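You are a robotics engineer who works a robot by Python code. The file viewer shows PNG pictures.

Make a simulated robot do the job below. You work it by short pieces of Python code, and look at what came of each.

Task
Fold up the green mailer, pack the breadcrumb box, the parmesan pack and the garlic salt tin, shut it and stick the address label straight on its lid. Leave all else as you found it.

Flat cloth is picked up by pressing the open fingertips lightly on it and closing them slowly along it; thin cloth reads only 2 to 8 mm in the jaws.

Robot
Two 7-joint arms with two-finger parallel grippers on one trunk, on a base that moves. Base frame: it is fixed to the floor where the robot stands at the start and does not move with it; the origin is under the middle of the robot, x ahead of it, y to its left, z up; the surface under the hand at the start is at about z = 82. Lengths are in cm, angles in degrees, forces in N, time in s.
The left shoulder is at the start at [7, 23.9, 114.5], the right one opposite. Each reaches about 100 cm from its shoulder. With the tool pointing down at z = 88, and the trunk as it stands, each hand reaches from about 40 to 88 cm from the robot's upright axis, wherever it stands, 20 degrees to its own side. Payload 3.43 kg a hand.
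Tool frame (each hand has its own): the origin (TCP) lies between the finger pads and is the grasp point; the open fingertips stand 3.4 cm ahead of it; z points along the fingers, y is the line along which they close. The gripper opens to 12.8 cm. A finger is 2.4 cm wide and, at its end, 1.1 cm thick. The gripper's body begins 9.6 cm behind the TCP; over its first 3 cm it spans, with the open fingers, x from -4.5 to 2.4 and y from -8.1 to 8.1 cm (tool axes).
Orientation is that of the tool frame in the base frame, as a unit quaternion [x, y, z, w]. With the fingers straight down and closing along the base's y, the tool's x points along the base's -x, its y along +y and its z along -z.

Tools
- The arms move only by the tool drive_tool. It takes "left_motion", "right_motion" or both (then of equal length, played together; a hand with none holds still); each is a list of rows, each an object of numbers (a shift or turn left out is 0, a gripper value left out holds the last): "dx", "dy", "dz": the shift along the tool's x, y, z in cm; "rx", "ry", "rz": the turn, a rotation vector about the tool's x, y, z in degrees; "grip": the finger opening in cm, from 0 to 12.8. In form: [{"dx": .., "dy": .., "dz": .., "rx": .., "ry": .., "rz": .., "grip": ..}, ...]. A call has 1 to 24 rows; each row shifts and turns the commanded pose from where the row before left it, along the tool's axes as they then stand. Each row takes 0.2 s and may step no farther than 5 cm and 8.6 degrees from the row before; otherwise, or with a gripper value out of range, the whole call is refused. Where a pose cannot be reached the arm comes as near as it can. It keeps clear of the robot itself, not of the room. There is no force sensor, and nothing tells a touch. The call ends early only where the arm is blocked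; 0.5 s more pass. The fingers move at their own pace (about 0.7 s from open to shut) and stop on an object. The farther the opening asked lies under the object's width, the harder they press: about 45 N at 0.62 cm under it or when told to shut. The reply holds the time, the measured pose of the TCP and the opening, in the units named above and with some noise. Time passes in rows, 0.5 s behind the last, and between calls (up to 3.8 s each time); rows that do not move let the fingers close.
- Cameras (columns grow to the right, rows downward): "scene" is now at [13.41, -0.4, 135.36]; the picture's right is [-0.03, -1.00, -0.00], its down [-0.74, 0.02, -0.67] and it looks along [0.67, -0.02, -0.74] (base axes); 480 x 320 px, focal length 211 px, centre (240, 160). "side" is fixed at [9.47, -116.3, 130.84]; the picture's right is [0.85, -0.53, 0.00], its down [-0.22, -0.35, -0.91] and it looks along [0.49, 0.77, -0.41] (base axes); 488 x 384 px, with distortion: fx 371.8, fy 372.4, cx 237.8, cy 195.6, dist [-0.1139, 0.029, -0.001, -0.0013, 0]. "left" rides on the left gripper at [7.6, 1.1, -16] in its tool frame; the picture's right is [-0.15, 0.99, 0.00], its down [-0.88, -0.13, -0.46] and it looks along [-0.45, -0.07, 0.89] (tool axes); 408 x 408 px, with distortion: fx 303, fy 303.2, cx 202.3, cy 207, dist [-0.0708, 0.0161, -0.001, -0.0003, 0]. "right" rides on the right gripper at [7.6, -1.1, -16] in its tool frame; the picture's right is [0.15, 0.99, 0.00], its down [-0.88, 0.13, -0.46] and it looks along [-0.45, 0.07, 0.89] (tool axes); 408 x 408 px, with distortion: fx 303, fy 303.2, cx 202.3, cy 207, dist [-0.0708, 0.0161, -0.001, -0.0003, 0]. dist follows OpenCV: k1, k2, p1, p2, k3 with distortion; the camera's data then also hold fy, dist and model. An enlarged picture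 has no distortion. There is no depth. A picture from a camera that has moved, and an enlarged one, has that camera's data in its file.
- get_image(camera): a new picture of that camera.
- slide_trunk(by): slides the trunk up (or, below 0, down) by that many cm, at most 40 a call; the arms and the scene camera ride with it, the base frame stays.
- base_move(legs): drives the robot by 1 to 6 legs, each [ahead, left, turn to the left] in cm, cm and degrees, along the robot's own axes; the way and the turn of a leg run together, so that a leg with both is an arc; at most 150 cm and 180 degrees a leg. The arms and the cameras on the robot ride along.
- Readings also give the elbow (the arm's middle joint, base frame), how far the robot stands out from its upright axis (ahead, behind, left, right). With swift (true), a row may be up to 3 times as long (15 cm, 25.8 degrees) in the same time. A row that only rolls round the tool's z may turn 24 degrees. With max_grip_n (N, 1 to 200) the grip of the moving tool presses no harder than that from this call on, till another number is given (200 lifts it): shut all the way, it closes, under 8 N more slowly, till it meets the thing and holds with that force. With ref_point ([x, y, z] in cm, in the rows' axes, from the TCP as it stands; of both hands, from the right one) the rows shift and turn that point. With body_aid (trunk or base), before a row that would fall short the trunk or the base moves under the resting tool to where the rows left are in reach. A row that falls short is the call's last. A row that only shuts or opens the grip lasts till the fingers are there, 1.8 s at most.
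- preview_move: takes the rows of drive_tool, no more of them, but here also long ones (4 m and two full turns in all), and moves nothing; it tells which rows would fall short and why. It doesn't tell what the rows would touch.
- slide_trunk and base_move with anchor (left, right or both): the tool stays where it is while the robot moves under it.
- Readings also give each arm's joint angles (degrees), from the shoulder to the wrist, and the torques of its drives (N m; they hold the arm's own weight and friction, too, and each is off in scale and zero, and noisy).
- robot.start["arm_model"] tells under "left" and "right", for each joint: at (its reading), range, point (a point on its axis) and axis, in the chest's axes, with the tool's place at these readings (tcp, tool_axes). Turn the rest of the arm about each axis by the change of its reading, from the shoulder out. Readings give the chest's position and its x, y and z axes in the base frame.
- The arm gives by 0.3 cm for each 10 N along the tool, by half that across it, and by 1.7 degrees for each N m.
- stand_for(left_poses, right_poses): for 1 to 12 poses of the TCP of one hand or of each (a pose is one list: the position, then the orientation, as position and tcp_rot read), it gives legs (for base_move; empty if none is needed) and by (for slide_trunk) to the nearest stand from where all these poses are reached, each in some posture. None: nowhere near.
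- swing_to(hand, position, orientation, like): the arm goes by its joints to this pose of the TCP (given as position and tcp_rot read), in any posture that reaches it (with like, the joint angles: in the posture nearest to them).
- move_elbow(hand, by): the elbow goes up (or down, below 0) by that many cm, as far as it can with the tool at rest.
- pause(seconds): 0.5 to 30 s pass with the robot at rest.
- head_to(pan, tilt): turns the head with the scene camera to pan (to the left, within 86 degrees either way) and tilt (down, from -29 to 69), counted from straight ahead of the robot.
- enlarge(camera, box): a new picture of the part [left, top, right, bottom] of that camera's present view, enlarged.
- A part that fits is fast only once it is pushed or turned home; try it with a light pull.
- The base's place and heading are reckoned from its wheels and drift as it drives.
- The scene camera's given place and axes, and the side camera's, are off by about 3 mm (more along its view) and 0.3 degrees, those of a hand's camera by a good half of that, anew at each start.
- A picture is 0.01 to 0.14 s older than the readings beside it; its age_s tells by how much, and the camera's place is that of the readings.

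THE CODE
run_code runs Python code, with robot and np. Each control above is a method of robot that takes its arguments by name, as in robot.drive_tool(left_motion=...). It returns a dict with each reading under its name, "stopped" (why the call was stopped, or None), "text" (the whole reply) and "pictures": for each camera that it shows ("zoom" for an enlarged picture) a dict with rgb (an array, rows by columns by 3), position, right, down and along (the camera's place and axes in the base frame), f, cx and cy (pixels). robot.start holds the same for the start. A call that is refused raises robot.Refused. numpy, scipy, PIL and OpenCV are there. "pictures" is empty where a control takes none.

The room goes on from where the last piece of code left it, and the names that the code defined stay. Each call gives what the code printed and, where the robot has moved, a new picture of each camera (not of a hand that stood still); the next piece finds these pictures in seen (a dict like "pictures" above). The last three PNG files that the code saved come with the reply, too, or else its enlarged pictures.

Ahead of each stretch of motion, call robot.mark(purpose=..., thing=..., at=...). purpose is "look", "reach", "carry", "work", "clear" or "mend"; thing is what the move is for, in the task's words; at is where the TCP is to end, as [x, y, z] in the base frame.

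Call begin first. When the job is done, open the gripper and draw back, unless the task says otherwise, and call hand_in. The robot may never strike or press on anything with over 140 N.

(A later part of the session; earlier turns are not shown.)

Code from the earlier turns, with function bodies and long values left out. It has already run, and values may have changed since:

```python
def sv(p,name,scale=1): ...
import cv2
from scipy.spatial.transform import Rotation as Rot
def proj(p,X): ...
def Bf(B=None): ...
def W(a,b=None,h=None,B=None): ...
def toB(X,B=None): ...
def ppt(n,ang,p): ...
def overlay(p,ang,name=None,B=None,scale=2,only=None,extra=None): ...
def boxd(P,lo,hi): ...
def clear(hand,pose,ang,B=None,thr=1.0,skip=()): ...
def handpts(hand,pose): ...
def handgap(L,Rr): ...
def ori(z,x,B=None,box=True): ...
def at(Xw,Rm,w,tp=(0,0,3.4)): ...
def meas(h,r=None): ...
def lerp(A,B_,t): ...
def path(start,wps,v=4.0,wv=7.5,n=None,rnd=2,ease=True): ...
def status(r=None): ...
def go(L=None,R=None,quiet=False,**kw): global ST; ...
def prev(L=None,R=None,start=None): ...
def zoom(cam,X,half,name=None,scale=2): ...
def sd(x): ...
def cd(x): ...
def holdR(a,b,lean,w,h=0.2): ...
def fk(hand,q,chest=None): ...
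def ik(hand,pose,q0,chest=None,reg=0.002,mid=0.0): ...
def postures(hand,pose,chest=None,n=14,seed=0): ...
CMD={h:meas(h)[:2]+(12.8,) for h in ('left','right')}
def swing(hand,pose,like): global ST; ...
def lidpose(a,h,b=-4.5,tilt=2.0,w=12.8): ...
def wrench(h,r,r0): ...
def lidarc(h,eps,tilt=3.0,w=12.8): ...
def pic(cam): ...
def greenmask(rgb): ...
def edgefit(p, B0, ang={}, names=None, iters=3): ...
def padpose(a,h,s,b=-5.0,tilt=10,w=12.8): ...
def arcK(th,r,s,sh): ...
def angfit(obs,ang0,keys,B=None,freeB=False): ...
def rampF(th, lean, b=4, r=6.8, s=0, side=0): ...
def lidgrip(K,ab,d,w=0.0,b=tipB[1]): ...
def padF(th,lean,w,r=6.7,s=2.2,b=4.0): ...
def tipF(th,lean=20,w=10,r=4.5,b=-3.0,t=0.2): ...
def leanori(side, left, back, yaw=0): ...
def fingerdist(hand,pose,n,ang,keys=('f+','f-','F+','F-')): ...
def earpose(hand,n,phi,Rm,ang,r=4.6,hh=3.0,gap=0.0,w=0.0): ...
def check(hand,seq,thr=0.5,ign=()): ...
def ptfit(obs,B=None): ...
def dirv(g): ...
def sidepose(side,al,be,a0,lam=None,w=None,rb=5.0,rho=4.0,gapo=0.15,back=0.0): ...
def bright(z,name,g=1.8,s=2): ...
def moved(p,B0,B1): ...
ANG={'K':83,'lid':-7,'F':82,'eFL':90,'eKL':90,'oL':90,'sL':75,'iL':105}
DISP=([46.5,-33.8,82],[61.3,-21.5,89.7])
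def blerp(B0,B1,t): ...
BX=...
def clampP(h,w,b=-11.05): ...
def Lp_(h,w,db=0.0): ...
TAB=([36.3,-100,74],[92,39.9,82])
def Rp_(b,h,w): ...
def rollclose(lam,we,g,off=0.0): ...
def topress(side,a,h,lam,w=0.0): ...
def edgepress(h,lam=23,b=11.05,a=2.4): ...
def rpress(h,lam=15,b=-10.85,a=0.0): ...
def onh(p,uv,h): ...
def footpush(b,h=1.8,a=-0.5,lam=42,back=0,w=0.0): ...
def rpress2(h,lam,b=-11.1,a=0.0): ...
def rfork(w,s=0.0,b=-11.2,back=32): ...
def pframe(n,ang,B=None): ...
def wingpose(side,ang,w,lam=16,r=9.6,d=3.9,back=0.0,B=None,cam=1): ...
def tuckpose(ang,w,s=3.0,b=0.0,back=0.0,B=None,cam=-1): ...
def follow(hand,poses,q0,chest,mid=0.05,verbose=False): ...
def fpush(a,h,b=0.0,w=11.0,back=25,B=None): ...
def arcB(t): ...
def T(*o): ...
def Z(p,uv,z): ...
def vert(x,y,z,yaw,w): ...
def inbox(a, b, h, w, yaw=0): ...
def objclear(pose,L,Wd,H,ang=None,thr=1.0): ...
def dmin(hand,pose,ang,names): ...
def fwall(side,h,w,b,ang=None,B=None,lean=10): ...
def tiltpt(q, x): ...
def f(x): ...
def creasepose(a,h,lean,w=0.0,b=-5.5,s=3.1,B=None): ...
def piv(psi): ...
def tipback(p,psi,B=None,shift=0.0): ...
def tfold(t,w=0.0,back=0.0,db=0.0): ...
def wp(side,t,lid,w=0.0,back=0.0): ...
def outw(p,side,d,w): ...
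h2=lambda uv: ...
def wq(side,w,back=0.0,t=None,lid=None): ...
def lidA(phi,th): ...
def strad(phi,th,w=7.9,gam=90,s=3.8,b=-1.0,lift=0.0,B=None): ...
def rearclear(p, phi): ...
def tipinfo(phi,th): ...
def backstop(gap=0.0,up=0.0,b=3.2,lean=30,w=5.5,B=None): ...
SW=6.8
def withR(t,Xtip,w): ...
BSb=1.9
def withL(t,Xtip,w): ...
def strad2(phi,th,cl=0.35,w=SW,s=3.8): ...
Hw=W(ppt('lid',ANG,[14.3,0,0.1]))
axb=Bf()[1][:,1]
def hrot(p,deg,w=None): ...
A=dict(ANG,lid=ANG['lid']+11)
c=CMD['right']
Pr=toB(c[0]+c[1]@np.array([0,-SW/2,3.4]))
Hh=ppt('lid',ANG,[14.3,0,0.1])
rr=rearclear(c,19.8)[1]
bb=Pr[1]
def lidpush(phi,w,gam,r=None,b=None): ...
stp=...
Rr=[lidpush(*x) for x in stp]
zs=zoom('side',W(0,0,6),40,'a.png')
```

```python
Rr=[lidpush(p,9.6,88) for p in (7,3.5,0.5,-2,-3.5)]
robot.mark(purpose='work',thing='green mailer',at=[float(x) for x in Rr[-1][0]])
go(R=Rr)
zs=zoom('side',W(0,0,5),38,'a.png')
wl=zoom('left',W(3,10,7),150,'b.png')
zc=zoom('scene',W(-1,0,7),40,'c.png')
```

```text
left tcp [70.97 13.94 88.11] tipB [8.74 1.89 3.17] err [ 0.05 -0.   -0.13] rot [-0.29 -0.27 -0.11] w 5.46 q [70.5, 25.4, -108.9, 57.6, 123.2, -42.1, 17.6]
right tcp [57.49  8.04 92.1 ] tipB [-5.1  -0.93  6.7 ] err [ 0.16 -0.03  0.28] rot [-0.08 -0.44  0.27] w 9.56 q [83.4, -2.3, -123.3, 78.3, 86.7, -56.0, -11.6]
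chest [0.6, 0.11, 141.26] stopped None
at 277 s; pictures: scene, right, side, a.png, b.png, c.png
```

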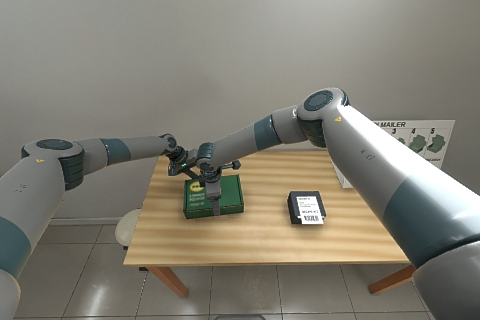

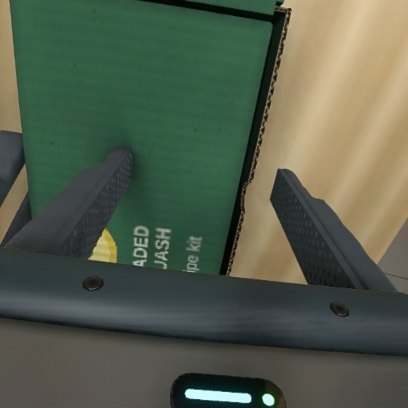

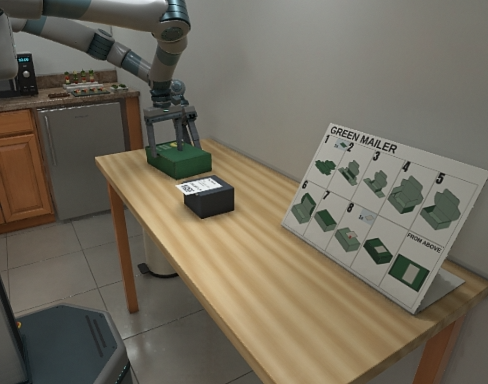

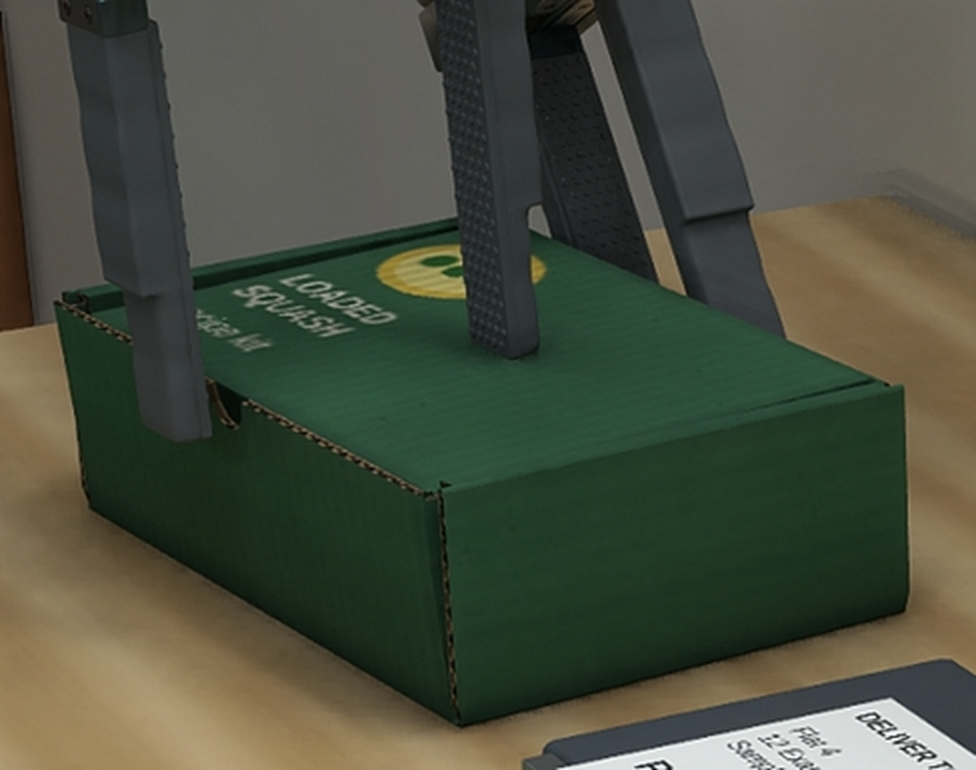

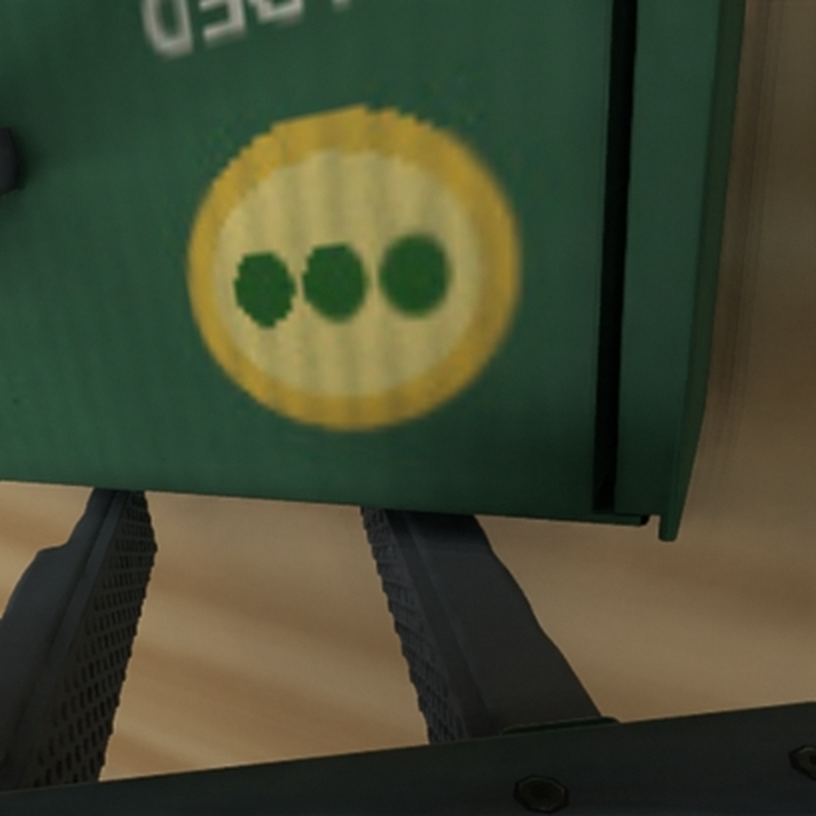

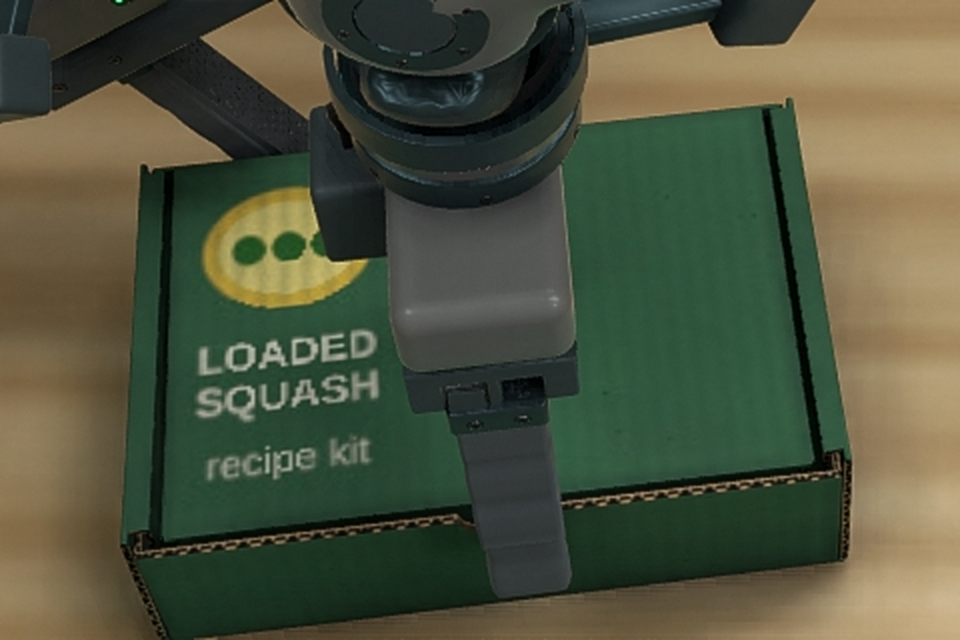

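```python
c=CMD['right']
Rr=[(c[0]+[0,0,d],c[1],c[2]) for d in (0.4,1.0,1.8,2.2)]
robot.mark(purpose='clear',thing='green mailer',at=[float(x) for x in Rr[-1][0]])
go(R=Rr)
zs=zoom('side',W(0,0,5),38,'a.png')
zc=zoom('scene',W(-1,0,7),40,'c.png')
```

```text
left tcp [71.02 13.98 88.06] tipB [8.79 1.93 3.12] err [ 0.1   0.04 -0.18] rot [-0.29 -0.13 -0.03] w 5.46 q [70.6, 25.5, -108.9, 57.8, 123.2, -42.1, 17.7]
right tcp [57.46  8.1  93.83] tipB [-5.16 -0.86  8.43] err [ 0.13  0.03 -0.19] rot [-0.12  0.21  0.27] w 9.56 q [85.6, -2.0, -122.9, 80.2, 88.4, -56.7, -11.3]
chest [0.7, 0.15, 141.15] stopped None
at 278 s; pictures: scene, right, side, a.png, c.png
```

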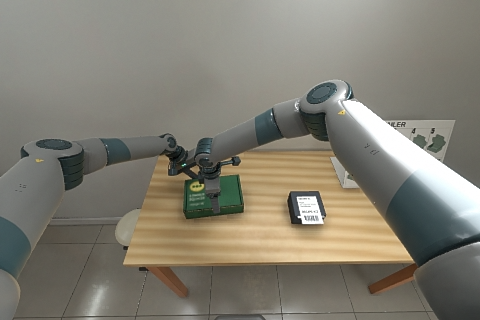

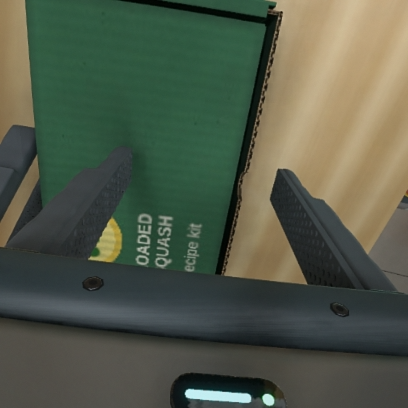

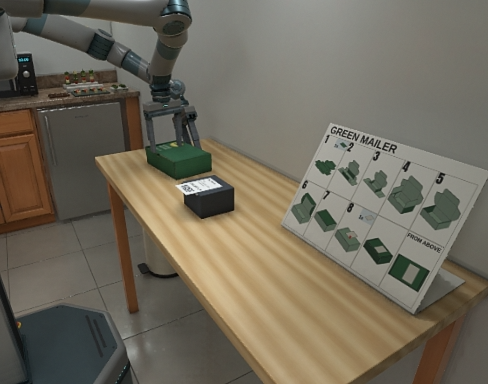

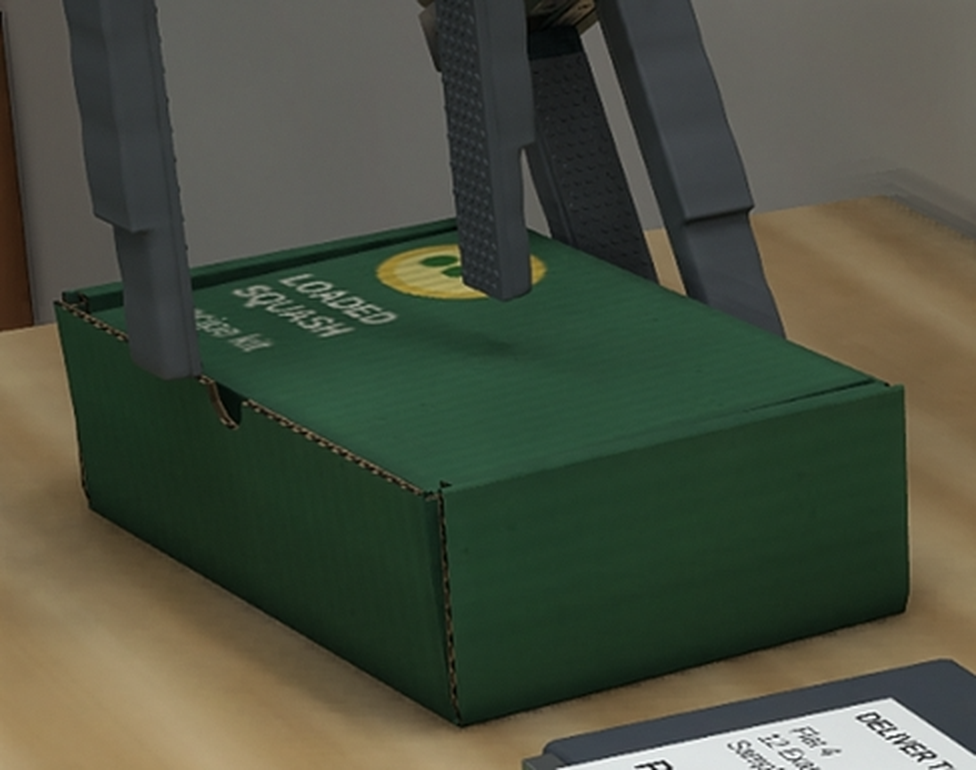

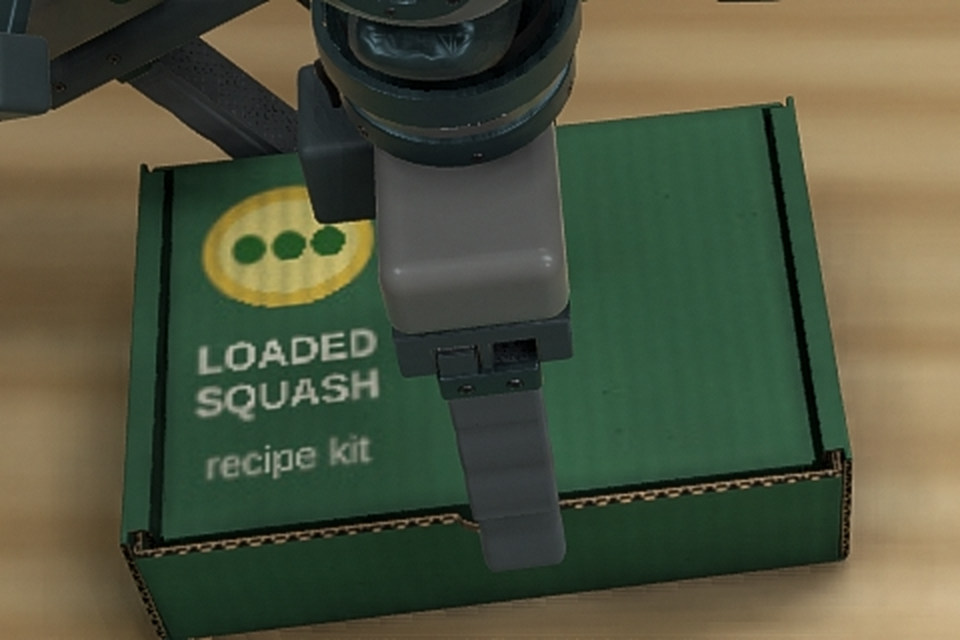

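```python
ANG.update(lid=91.5,tuck=89,F=86)
zb=robot.enlarge(camera='side',box=[325,195,445,300])['pictures']['zoom']; sv(zb,'a.png',2)
dS=zoom('side',np.array([53,-27.5,88]),38,'b.png')
dC=zoom('scene',np.array([53,-27.5,88]),33,'c.png')
```

```text
at 278 s; pictures: a.png, b.png, c.png
```

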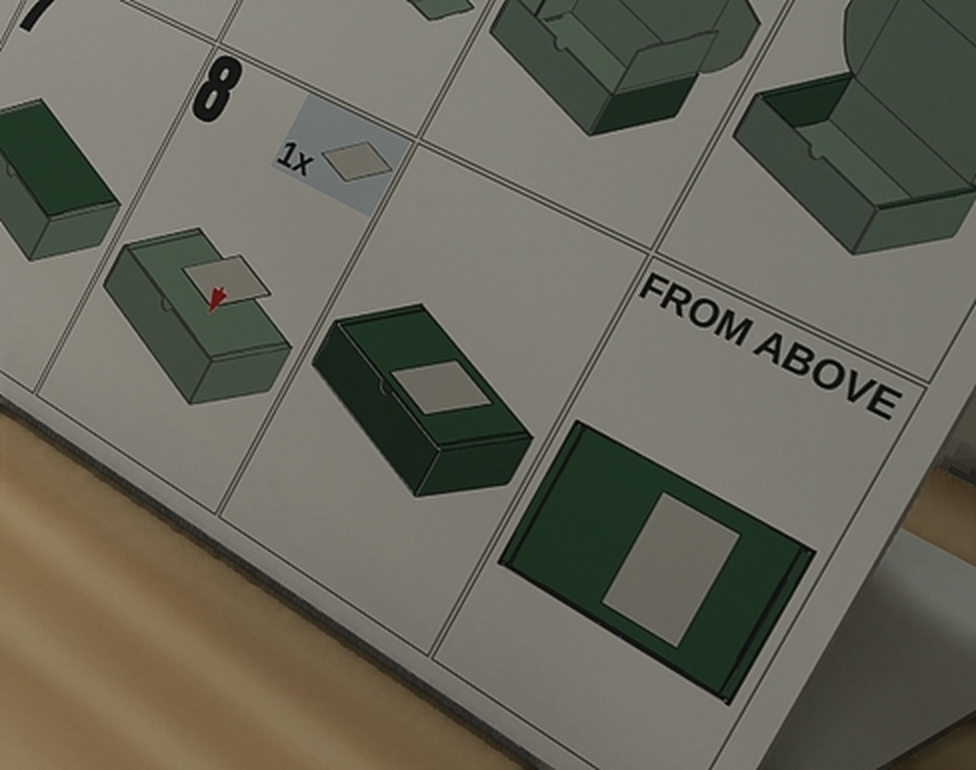

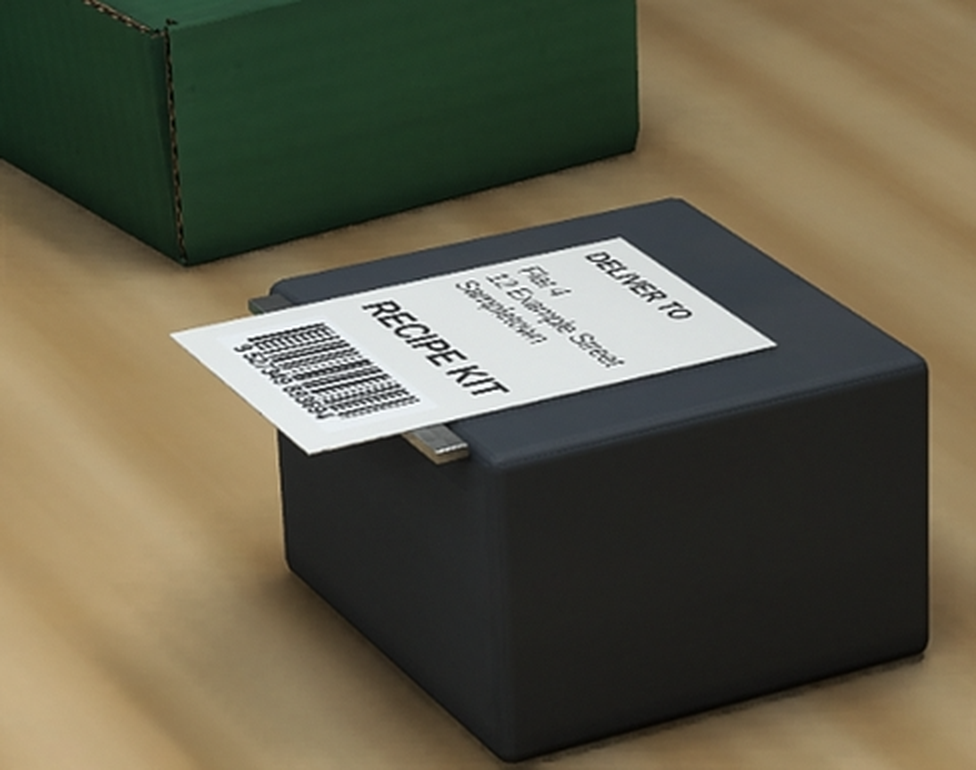

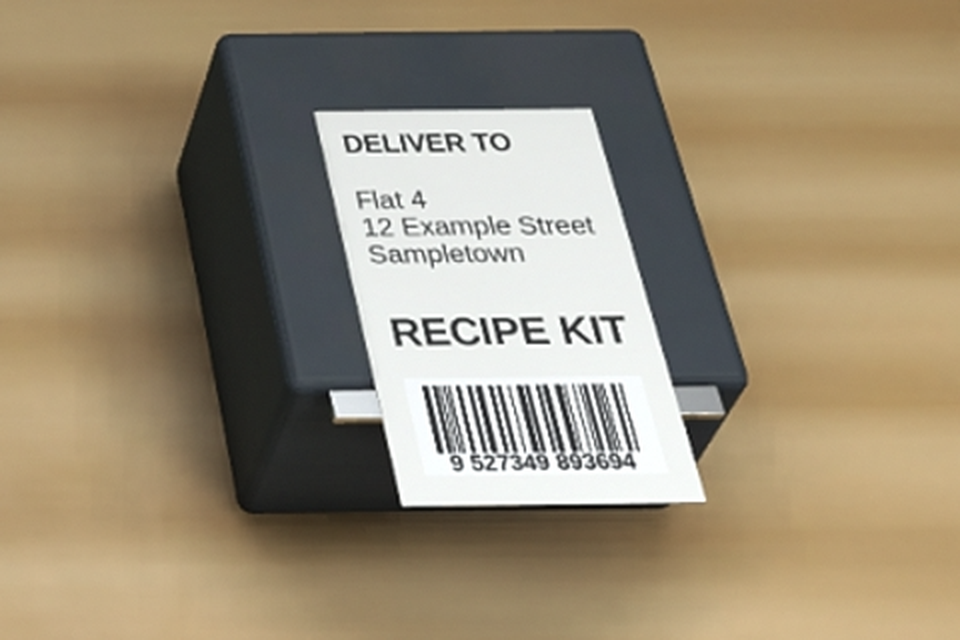

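```python
Hm=cv2.getPerspectiveTransform(np.float32([(576,421),(816,552),(729,704),(499,562)]),np.float32([(7.6,11.72),(7.6,-11.72),(-7.6,-11.72),(-7.6,11.72)]))
print(cv2.perspectiveTransform(np.float32([[(665,492),(740,535),(679,649),(602,603)]]),Hm).round(2))
for a_,b_ in (((620,238),(314,111)),((777,345),(593,108)),((303,454),(706,502)),((169,333),(402,506))):
    print(T((dS,a_),(dC,b_)),Z(dS,a_,89.55),Z(dC,b_,89.55))
print('bar',T((dS,(437,457)),(dC,(725,414))),T((dS,(248,302)),(dC,(333,419))))
print('disp foot',Z(dS,(510,762),82),Z(dS,(927,652),82),'top',T((dS,(926,358)),(dC,(640,33))))
c=CMD['right']
def labelpose(x,y,z,w,pitch=0.0,yaw=0.0):   # fingertip centre at x,y,z; fingers pitched down by pitch
    zd=np.array([cd(pitch)*cd(yaw),cd(pitch)*sd(yaw),-sd(pitch)]); return at([x,y,z],ori(zd,[sd(yaw),-cd(yaw),0],box=False),w)
Gl=labelpose(48.3,-27.6,89.6,2.4); print(ik('right',Gl,[50,30,-100,107,-25,-90,18],mid=0.1), handpts('right',Gl)[:,2].min(),handpts('right',Gl)[handpts('right',Gl)[:,2]<84.5][:,0].max())
```

```text
[[[ 5.82  1.59]
  [ 5.71 -5.73]
  [-5.76 -5.98]
  [-5.82  1.69]]]
(array([ 58.33, -23.78,  89.52]), array([0.27, 0.27])) [ 57.9  -24.14  89.55] [ 58.63 -23.87  89.55]
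(array([ 58.19, -31.42,  89.57]), array([0.29, 0.29])) [ 57.78 -31.67  89.55] [ 58.53 -31.55  89.55]
(array([ 46.74, -31.22,  89.57]), array([0.3, 0.3])) [ 46.37 -31.43  89.55] [ 47.07 -31.33  89.55]
(array([ 46.91, -23.64,  89.56]), array([0.23, 0.23])) [ 46.63 -23.81  89.55] [ 47.16 -23.71  89.55]
bar (array([ 49.22, -32.48,  89.37]), array([0.27, 0.27])) (array([ 49.37, -22.46,  89.37]), array([0.24, 0.24]))
disp foot [ 49.98 -33.26  82.  ] [ 60.49 -33.58  82.  ] top (array([ 60.76, -33.49,  89.38]), array([0.24, 0.24]))
(array([  27.21,   46.37, -107.84,  102.53,  -71.55,  -91.58,   37.18]), 0.0006477871310701035, 23.41734792096264) 82.8 35.3
at 278 s; pictures: none, as the robot has not moved
```

```python
c=CMD['right']; Gpre=labelpose(44.6,-27.45,89.6,2.4,yaw=-0.9)
def withG(t,X,w): return at(X,lerp(c,Gpre,t)[1],w)
Rr=path(c,[(c[0]+[-0.5,0,3.5],c[1],8),withG(0.45,[50,-10,97],4),withG(0.85,[43.5,-25,93],2.4),Gpre],v=4.2)
def lpress(a,b,h,w=4.2,B=None): return at(W(a,b,h,B=B),ori([0,0,-1],[-1,0,0],B=B),w)
cl=CMD['left']; Lh=lpress(4.6,-2.1,14.5)
Lp=path(cl,[backstop(gap=1.2,b=BSb+2.5,up=6.5),(lerp(cl,Lh,0.6)[0]+[0,0,6],lerp(cl,Lh,0.6)[1],4.5),Lh],v=3.0,n=len(Rr))
print(len(Rr))
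for l,p in zip(Lp,Rr):
    HP=handpts('right',p); print((p[0]+p[1][:,2]*3.4).round(1),clear('right',p,ANG,thr=1.0),clear('left',l,ANG,thr=0.6),round(handgap(l,p)[0],1),round(float(boxd(HP,*TAB).min()),1),round(float(boxd(HP,*DISP).min()),1))
r=prev(L=Lp,R=Rr+[labelpose(48.3,-27.5,89.6,2.4,yaw=-0.9)])
```

```text
14
[57.2  8.1 92.6] [] [('K', 'f+', 0.09), ('K', 'f-', -0.01), ('K', 'F+', -0.01), ('lid', 'f-', -0.01), ('lid', 'F+', -0.01)] 6.0 10.4 28.0
[55.9  5.1 94.2] [] [('K', 'f+', 0.36), ('K', 'f-', 0.29), ('K', 'F+', 0.27), ('lid', 'f+', 0.36), ('lid', 'f-', 0.29), ('lid', 'F+', 0.27)] 10.5 11.5 25.2
[54.6  1.9 94.9] [] [] 14.5 11.7 22.2
[53.4 -1.4 95.4] [] [] 18.0 11.9 19.1
[52.1 -4.6 95.8] [] [] 21.0 12.0 16.1
[50.9 -7.8 96.1] [] [] 23.8 12.0 13.1
[ 49.6 -10.9  96. ] [] [] 26.3 11.8 10.1
[ 48.4 -14.   95.6] [] [] 28.7 11.3 7.2
[ 47.1 -17.   95. ] [] [] 31.0 10.7 4.5
[ 45.8 -20.   94.2] [] [] 33.3 9.9 2.8
[ 44.7 -22.8  93.3] [] [] 35.5 9.0 2.8
[ 44.1 -25.2  92.1] [] [] 37.2 7.8 2.8
[ 44.3 -26.8  90.5] [] [] 37.9 5.9 2.2
[ 44.6 -27.4  89.6] [] [] 38.1 4.7 1.9
every row is in reach
at 278 s; pictures: scene, side
```

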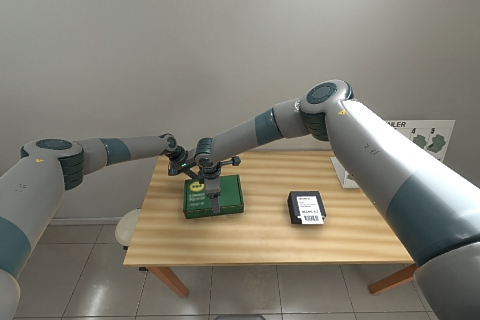

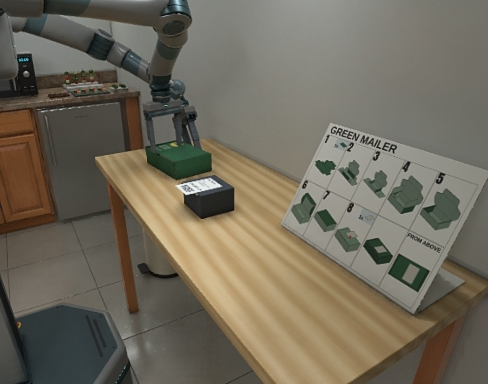

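```python
Lp=path(cl,[backstop(gap=1.2,b=BSb+0.5,up=1.2),backstop(gap=1.3,b=BSb+2.0,up=6.5),(lerp(cl,Lh,0.6)[0]+[0,0,6],lerp(cl,Lh,0.6)[1],4.5),Lh],v=3.0,n=len(Rr))
print([round(handgap(l,p)[0],1) for l,p in zip(Lp,Rr)],[clear('left',l,ANG,thr=0.3) for l in Lp])
robot.mark(purpose='reach',thing='address label',at=[float(x) for x in Gpre[0]])
go(L=Lp,R=Rr)
zr=zoom('right',np.array([48,-27.5,89.6]),110,'a.png')
dS=zoom('side',np.array([48,-27.5,89]),30,'b.png')
```

```text
[6.4, 11.1, 15.0, 18.4, 21.2, 23.8, 26.3, 28.7, 31.0, 33.4, 35.5, 37.2, 37.9, 38.1] [[], [], [], [], [], [], [], [], [], [], [], [], [], []]
left tcp [67.43  8.02 99.78] tipB [ 4.64 -1.94 14.38] err [ 0.03  0.17 -0.12] rot [-0.23 -0.01 -0.23] w 4.3 q [92.4, 13.6, -124.1, 76.6, 101.3, -57.8, 64.6]
right tcp [ 41.22 -27.31  89.44] tipB [-21.58 -34.83   7.43] err [ 0.02  0.09 -0.16] rot [-0.11  0.12  0.44] w 2.42 q [29.4, 44.9, -116.2, 104.7, -71.0, -99.7, 36.4]
chest [0.53, -0.19, 140.99] stopped None
at 283 s; pictures: scene, right, left, side, a.png, b.png
```

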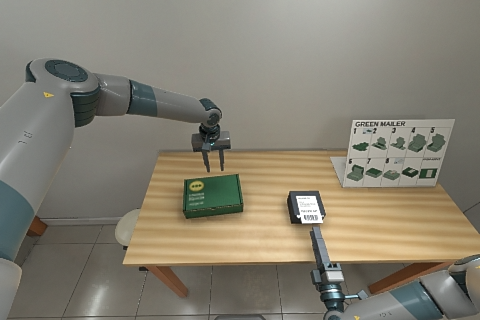

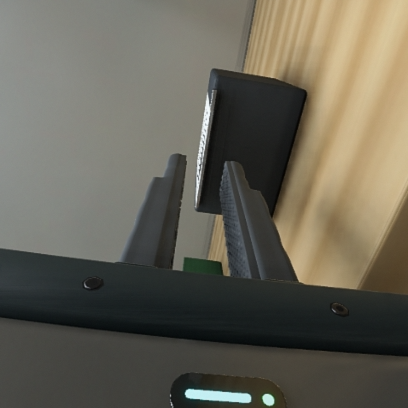

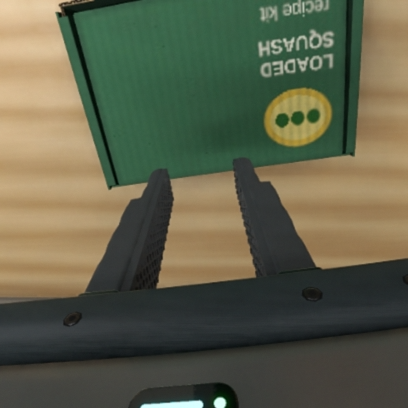

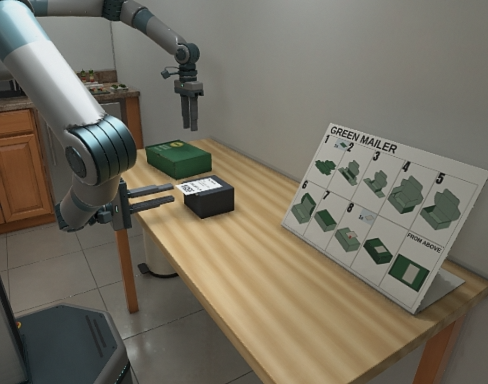

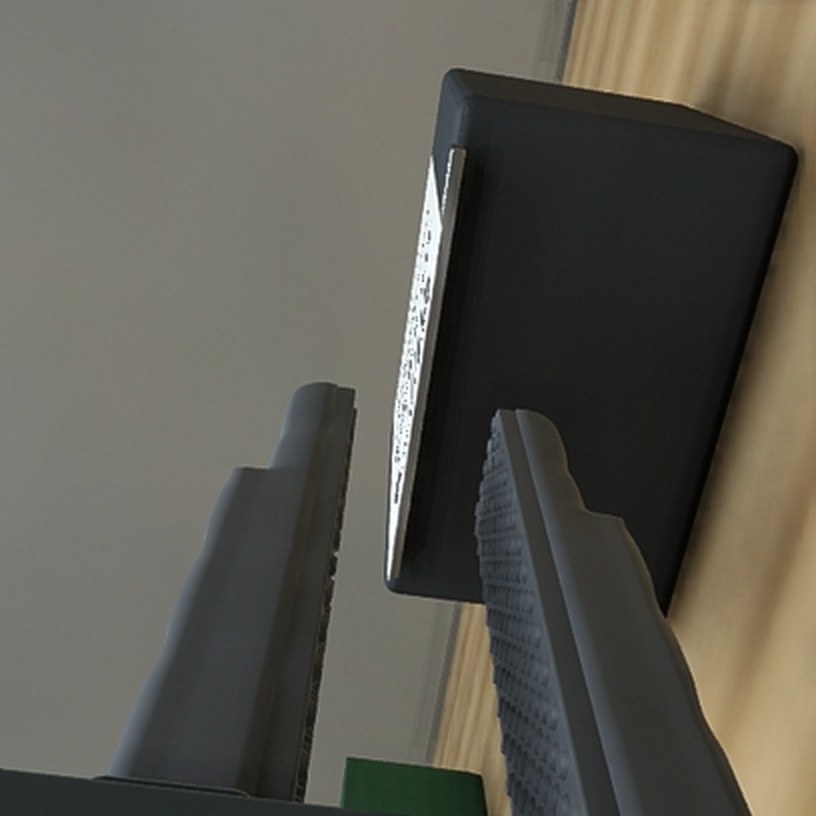

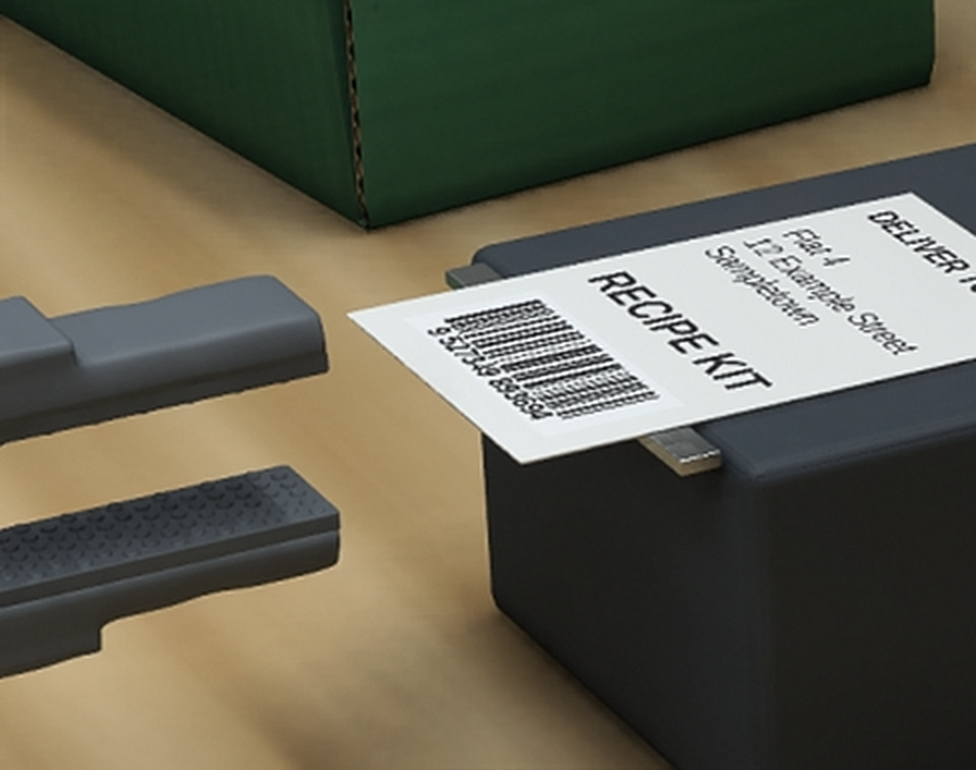

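```python
pm=meas('right'); TP=lambda t: pm[0]+pm[1]@np.array(t)
oS=np.array([(339,515),(287,466),(329,371)])-np.array([proj(dS,TP(t))*2 for t in [(1.15,1.21,3.4),(-1.15,1.21,3.4),(1.15,-1.21,3.4)]])
oR=np.array([(499,411),(356,390)])-np.array([proj(zr,TP(t))*2 for t in [(1.15,1.21,3.4),(1.15,-1.21,3.4)]])
print(oS.round(),oR.round())
for a_,b_ in (((523,464),(441,230)),((346,313),(394,578))):
    X,e=T((dS,np.array(a_)-oS.mean(0)),(zr,np.array(b_)-oR.mean(0))); print(X,e,((X-pm[0])@pm[1]).round(2))
X=Z(dS,np.array((684,475))-oS.mean(0),89.1); print('bar',X)
lz=zoom('left',W(0,0,7),200); overlay(lz,ANG,'a.png',only=['lid','oL','oR','F'])
cz_=zoom('scene',W(0,0,7),38); overlay(cz_,ANG,'b.png',only=['lid','oL','oR','F'])
```

```text
[[-12.  18.]
 [-12.  16.]
 [-12.   4.]] [[  7. -23.]
 [ -7. -26.]]
[ 46.89 -31.17  89.56] [0. 0.] [ 3.81 -0.12  5.7 ]
[ 47.11 -23.34  89.44] [0.07 0.07] [-4.02 -0.02  5.86]
bar [ 49.43 -32.12  89.1 ]
at 283 s; pictures: a.png, b.png
```

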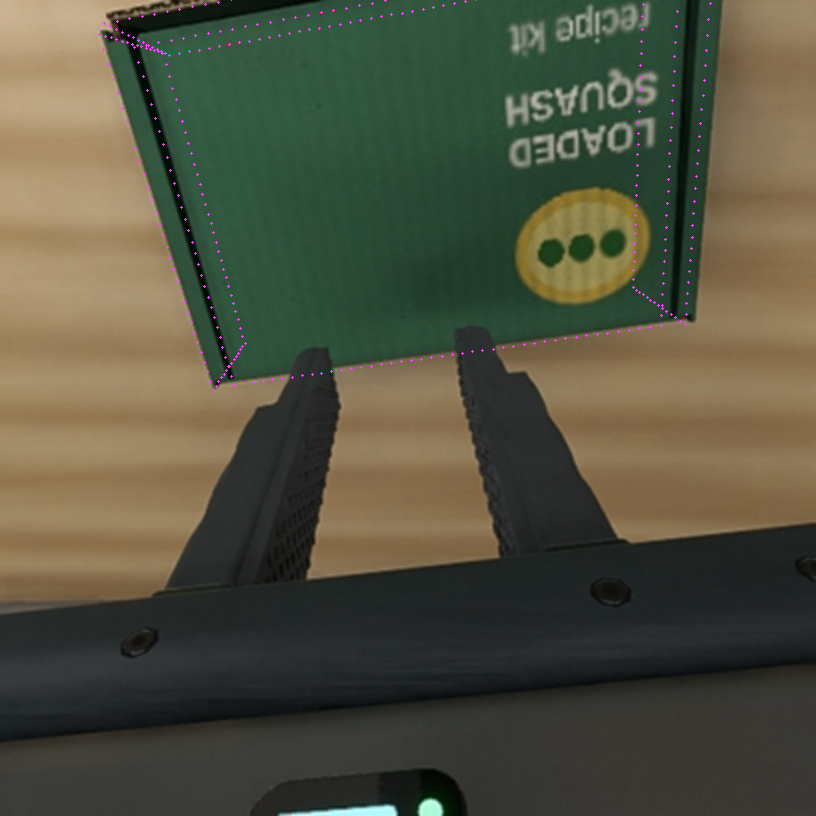

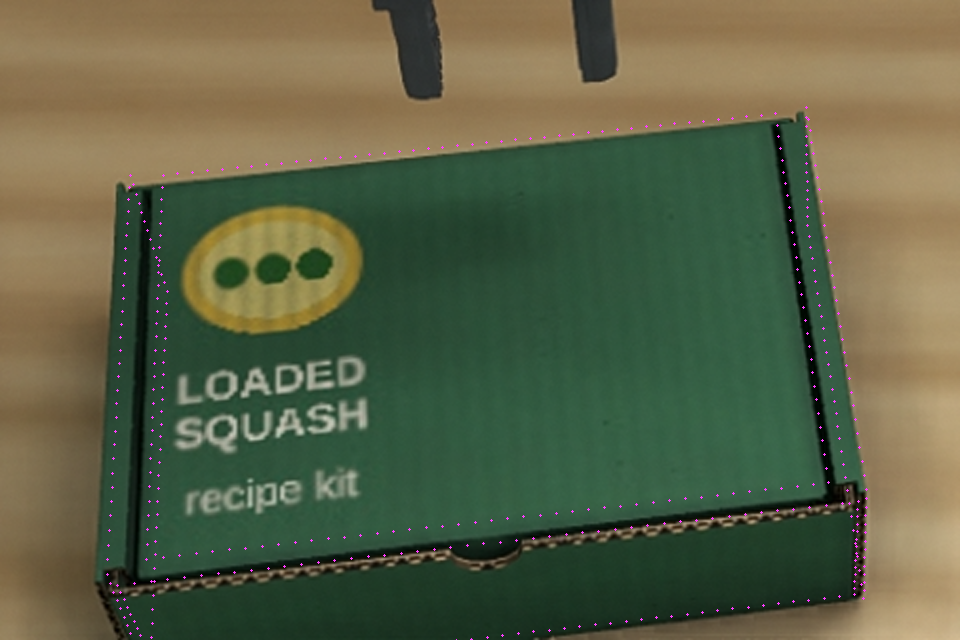

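```python
BX.update(ptfit([(lz,(-7.6,-11.72,7.0),h2((101,32))),(lz,(7.6,-11.72,7.0),h2((213,388))),(lz,(7.6,11.72,7.0),h2((695,320))),(cz_,(7.6,11.72,7.0),h2((119,185))),(cz_,(7.6,-11.72,7.0),h2((802,114))),(cz_,(-7.6,11.72,7.0),h2((95,582))),(cz_,(-7.6,-11.72,7.0),h2((863,490)))]))
Gl=labelpose(48.45,-27.4,89.66,1.6,yaw=-0.9)
robot.mark(purpose='reach',thing='address label',at=[float(x) for x in Gl[0]])
go(R=path(CMD['right'],[Gl],v=2.0)+[(Gl[0],Gl[1],0.0)])
Rr=[labelpose(48.45-dx,-27.4,89.66+dz,0.0,pitch=pt,yaw=-0.9) for dx,dz,pt in ((0.0,0.25,1.3),(0.05,0.8,4),(0.2,1.5,6.5),(0.5,2.3,8),(0.7,2.8,8))]
robot.mark(purpose='carry',thing='address label',at=[float(x) for x in Rr[-1][0]])
go(R=Rr)
dS=zoom('side',np.array([52,-27.5,89]),36,'b.png')
zr=zoom('right',np.array([50,-27.5,90.6]),110,'a.png')
```

```text
[62.45  9.7   5.97] res [-0.04 -0.05  0.15  0.01 -0.05 -0.04 -0.03 -0.13  0.01 -0.12  0.02 -0.
  0.04  0.09]
left tcp [67.47  8.   99.82] tipB [ 4.82 -2.23 14.42] err [ 0.07  0.15 -0.08] rot [-0.23 -0.01 -0.11] w 4.3 q [92.4, 13.6, -124.1, 76.6, 101.3, -57.9, 64.6]
right tcp [ 45.12 -27.58  89.6 ] tipB [-17.73 -35.67   7.59] err [ 0.07 -0.23 -0.06] rot [0.06 0.17 0.27] w 0.01 q [31.8, 44.9, -113.8, 103.1, -68.4, -95.6, 37.5]
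chest [0.55, -0.2, 141.0] stopped None
left tcp [67.46  7.99 99.81] tipB [ 4.81 -2.24 14.41] err [ 0.06  0.14 -0.09] rot [-0.23 -0.01 -0.11] w 4.3 q [92.5, 13.6, -124.1, 76.6, 101.3, -57.9, 64.6]
right tcp [ 44.57 -27.37  92.8 ] tipB [-18.29 -35.41  10.33] err [ 0.19 -0.02 -0.13] rot [ 0.   -0.03  0.15] w 0.01 q [35.3, 49.5, -114.6, 115.6, -61.6, -92.9, 30.5]
chest [0.55, -0.21, 140.94] stopped None
at 286 s; pictures: scene, right, side, b.png, a.png
```

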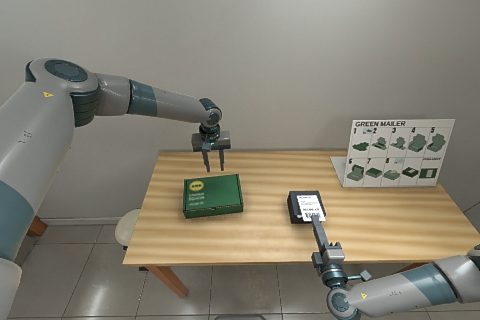

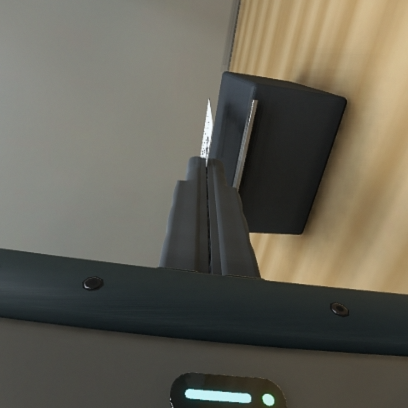

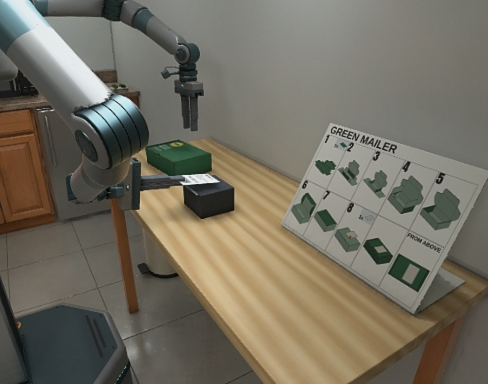

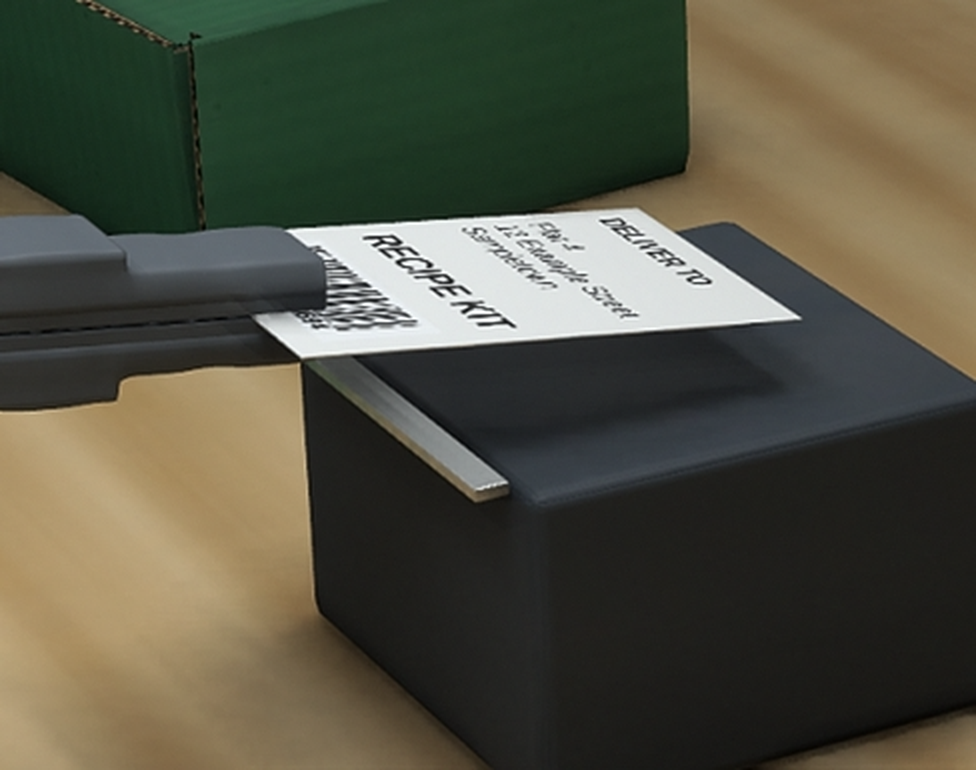

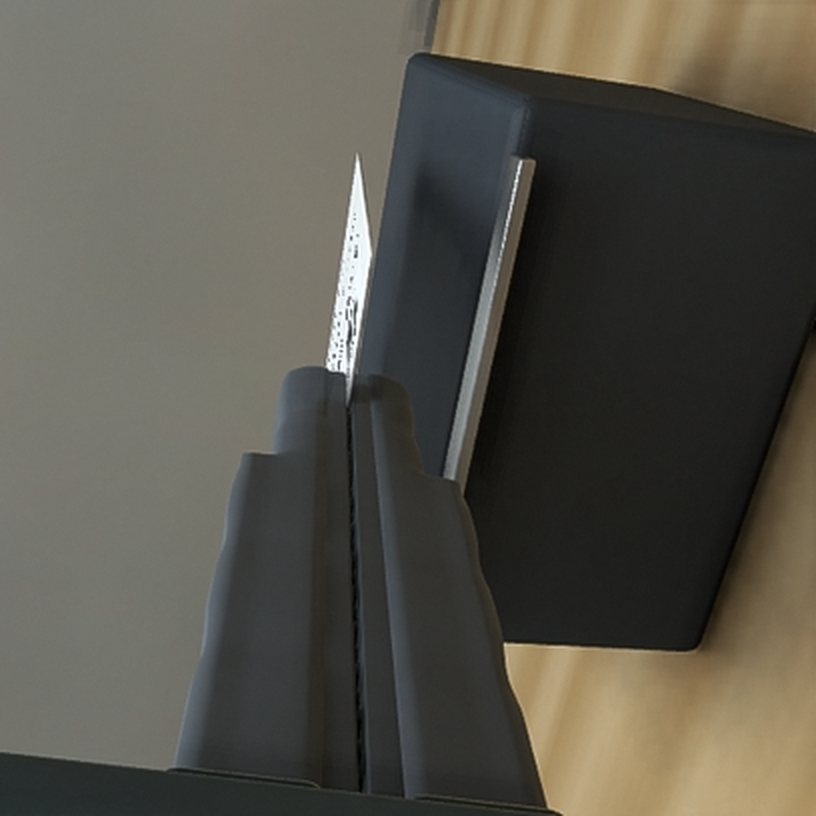

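```python
print(CMD)
print(BX, ANG)
status()
```

```text
{'left': (array([67.4 ,  7.85, 99.9 ]), array([[-1. , -0.1,  0. ],
       [-0.1,  1. , -0. ],
       [-0. , -0. , -1. ]]), np.float64(4.2)), 'right': (array([ 44.38, -27.35,  92.93]), array([[-0.02, -0.14,  0.99],
       [-1.  ,  0.  , -0.02],
       [-0.  , -0.99, -0.14]]), 0.0)}
{'x': 62.445939207172515, 'y': 9.703970088675545, 'yaw': 5.97405385240399} {'K': 89.5, 'lid': 91.5, 'F': 86, 'eFL': 90, 'eKL': 90, 'oL': 90, 'sL': 93, 'iL': 87, 'eFR': 92, 'eKR': 92, 'oR': 90, 'sR': 93, 'iR': 87, 'tuck': 89, 'wL': 90, 'wR': 90}
left tcp [67.46  7.99 99.81] tipB [ 4.81 -2.24 14.41] err [ 0.06  0.14 -0.09] rot [-0.23 -0.01 -0.11] w 4.3 q [92.5, 13.6, -124.1, 76.6, 101.3, -57.9, 64.6]
right tcp [ 44.57 -27.37  92.8 ] tipB [-18.29 -35.41  10.33] err [ 0.19 -0.02 -0.13] rot [ 0.   -0.03  0.15] w 0.01 q [35.3, 49.5, -114.6, 115.6, -61.6, -92.9, 30.5]
chest [0.55, -0.21, 140.94] stopped None
at 286 s; pictures: none, as the robot has not moved
```

```python
from PIL import Image
pics={}
for c in ['scene','side','left','right']:
    r=robot.get_image(camera=c)
    pics[c]=r['pictures'][c]
ims=[Image.fromarray(pics[c]['rgb']) for c in ['scene','side','left','right']]
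Wd=Image.new('RGB',(1952,1584))
Wd.paste(ims[0].resize((960,640),Image.LANCZOS),(0,0))
Wd.paste(ims[1].resize((976,768),Image.LANCZOS),(976,0))
Wd.paste(ims[2].resize((816,816),Image.LANCZOS),(0,768))
Wd.paste(ims[3].resize((816,816),Image.LANCZOS),(976,768))
Wd.save('all.png')
```

```text
at 286 s; pictures: all.png
```

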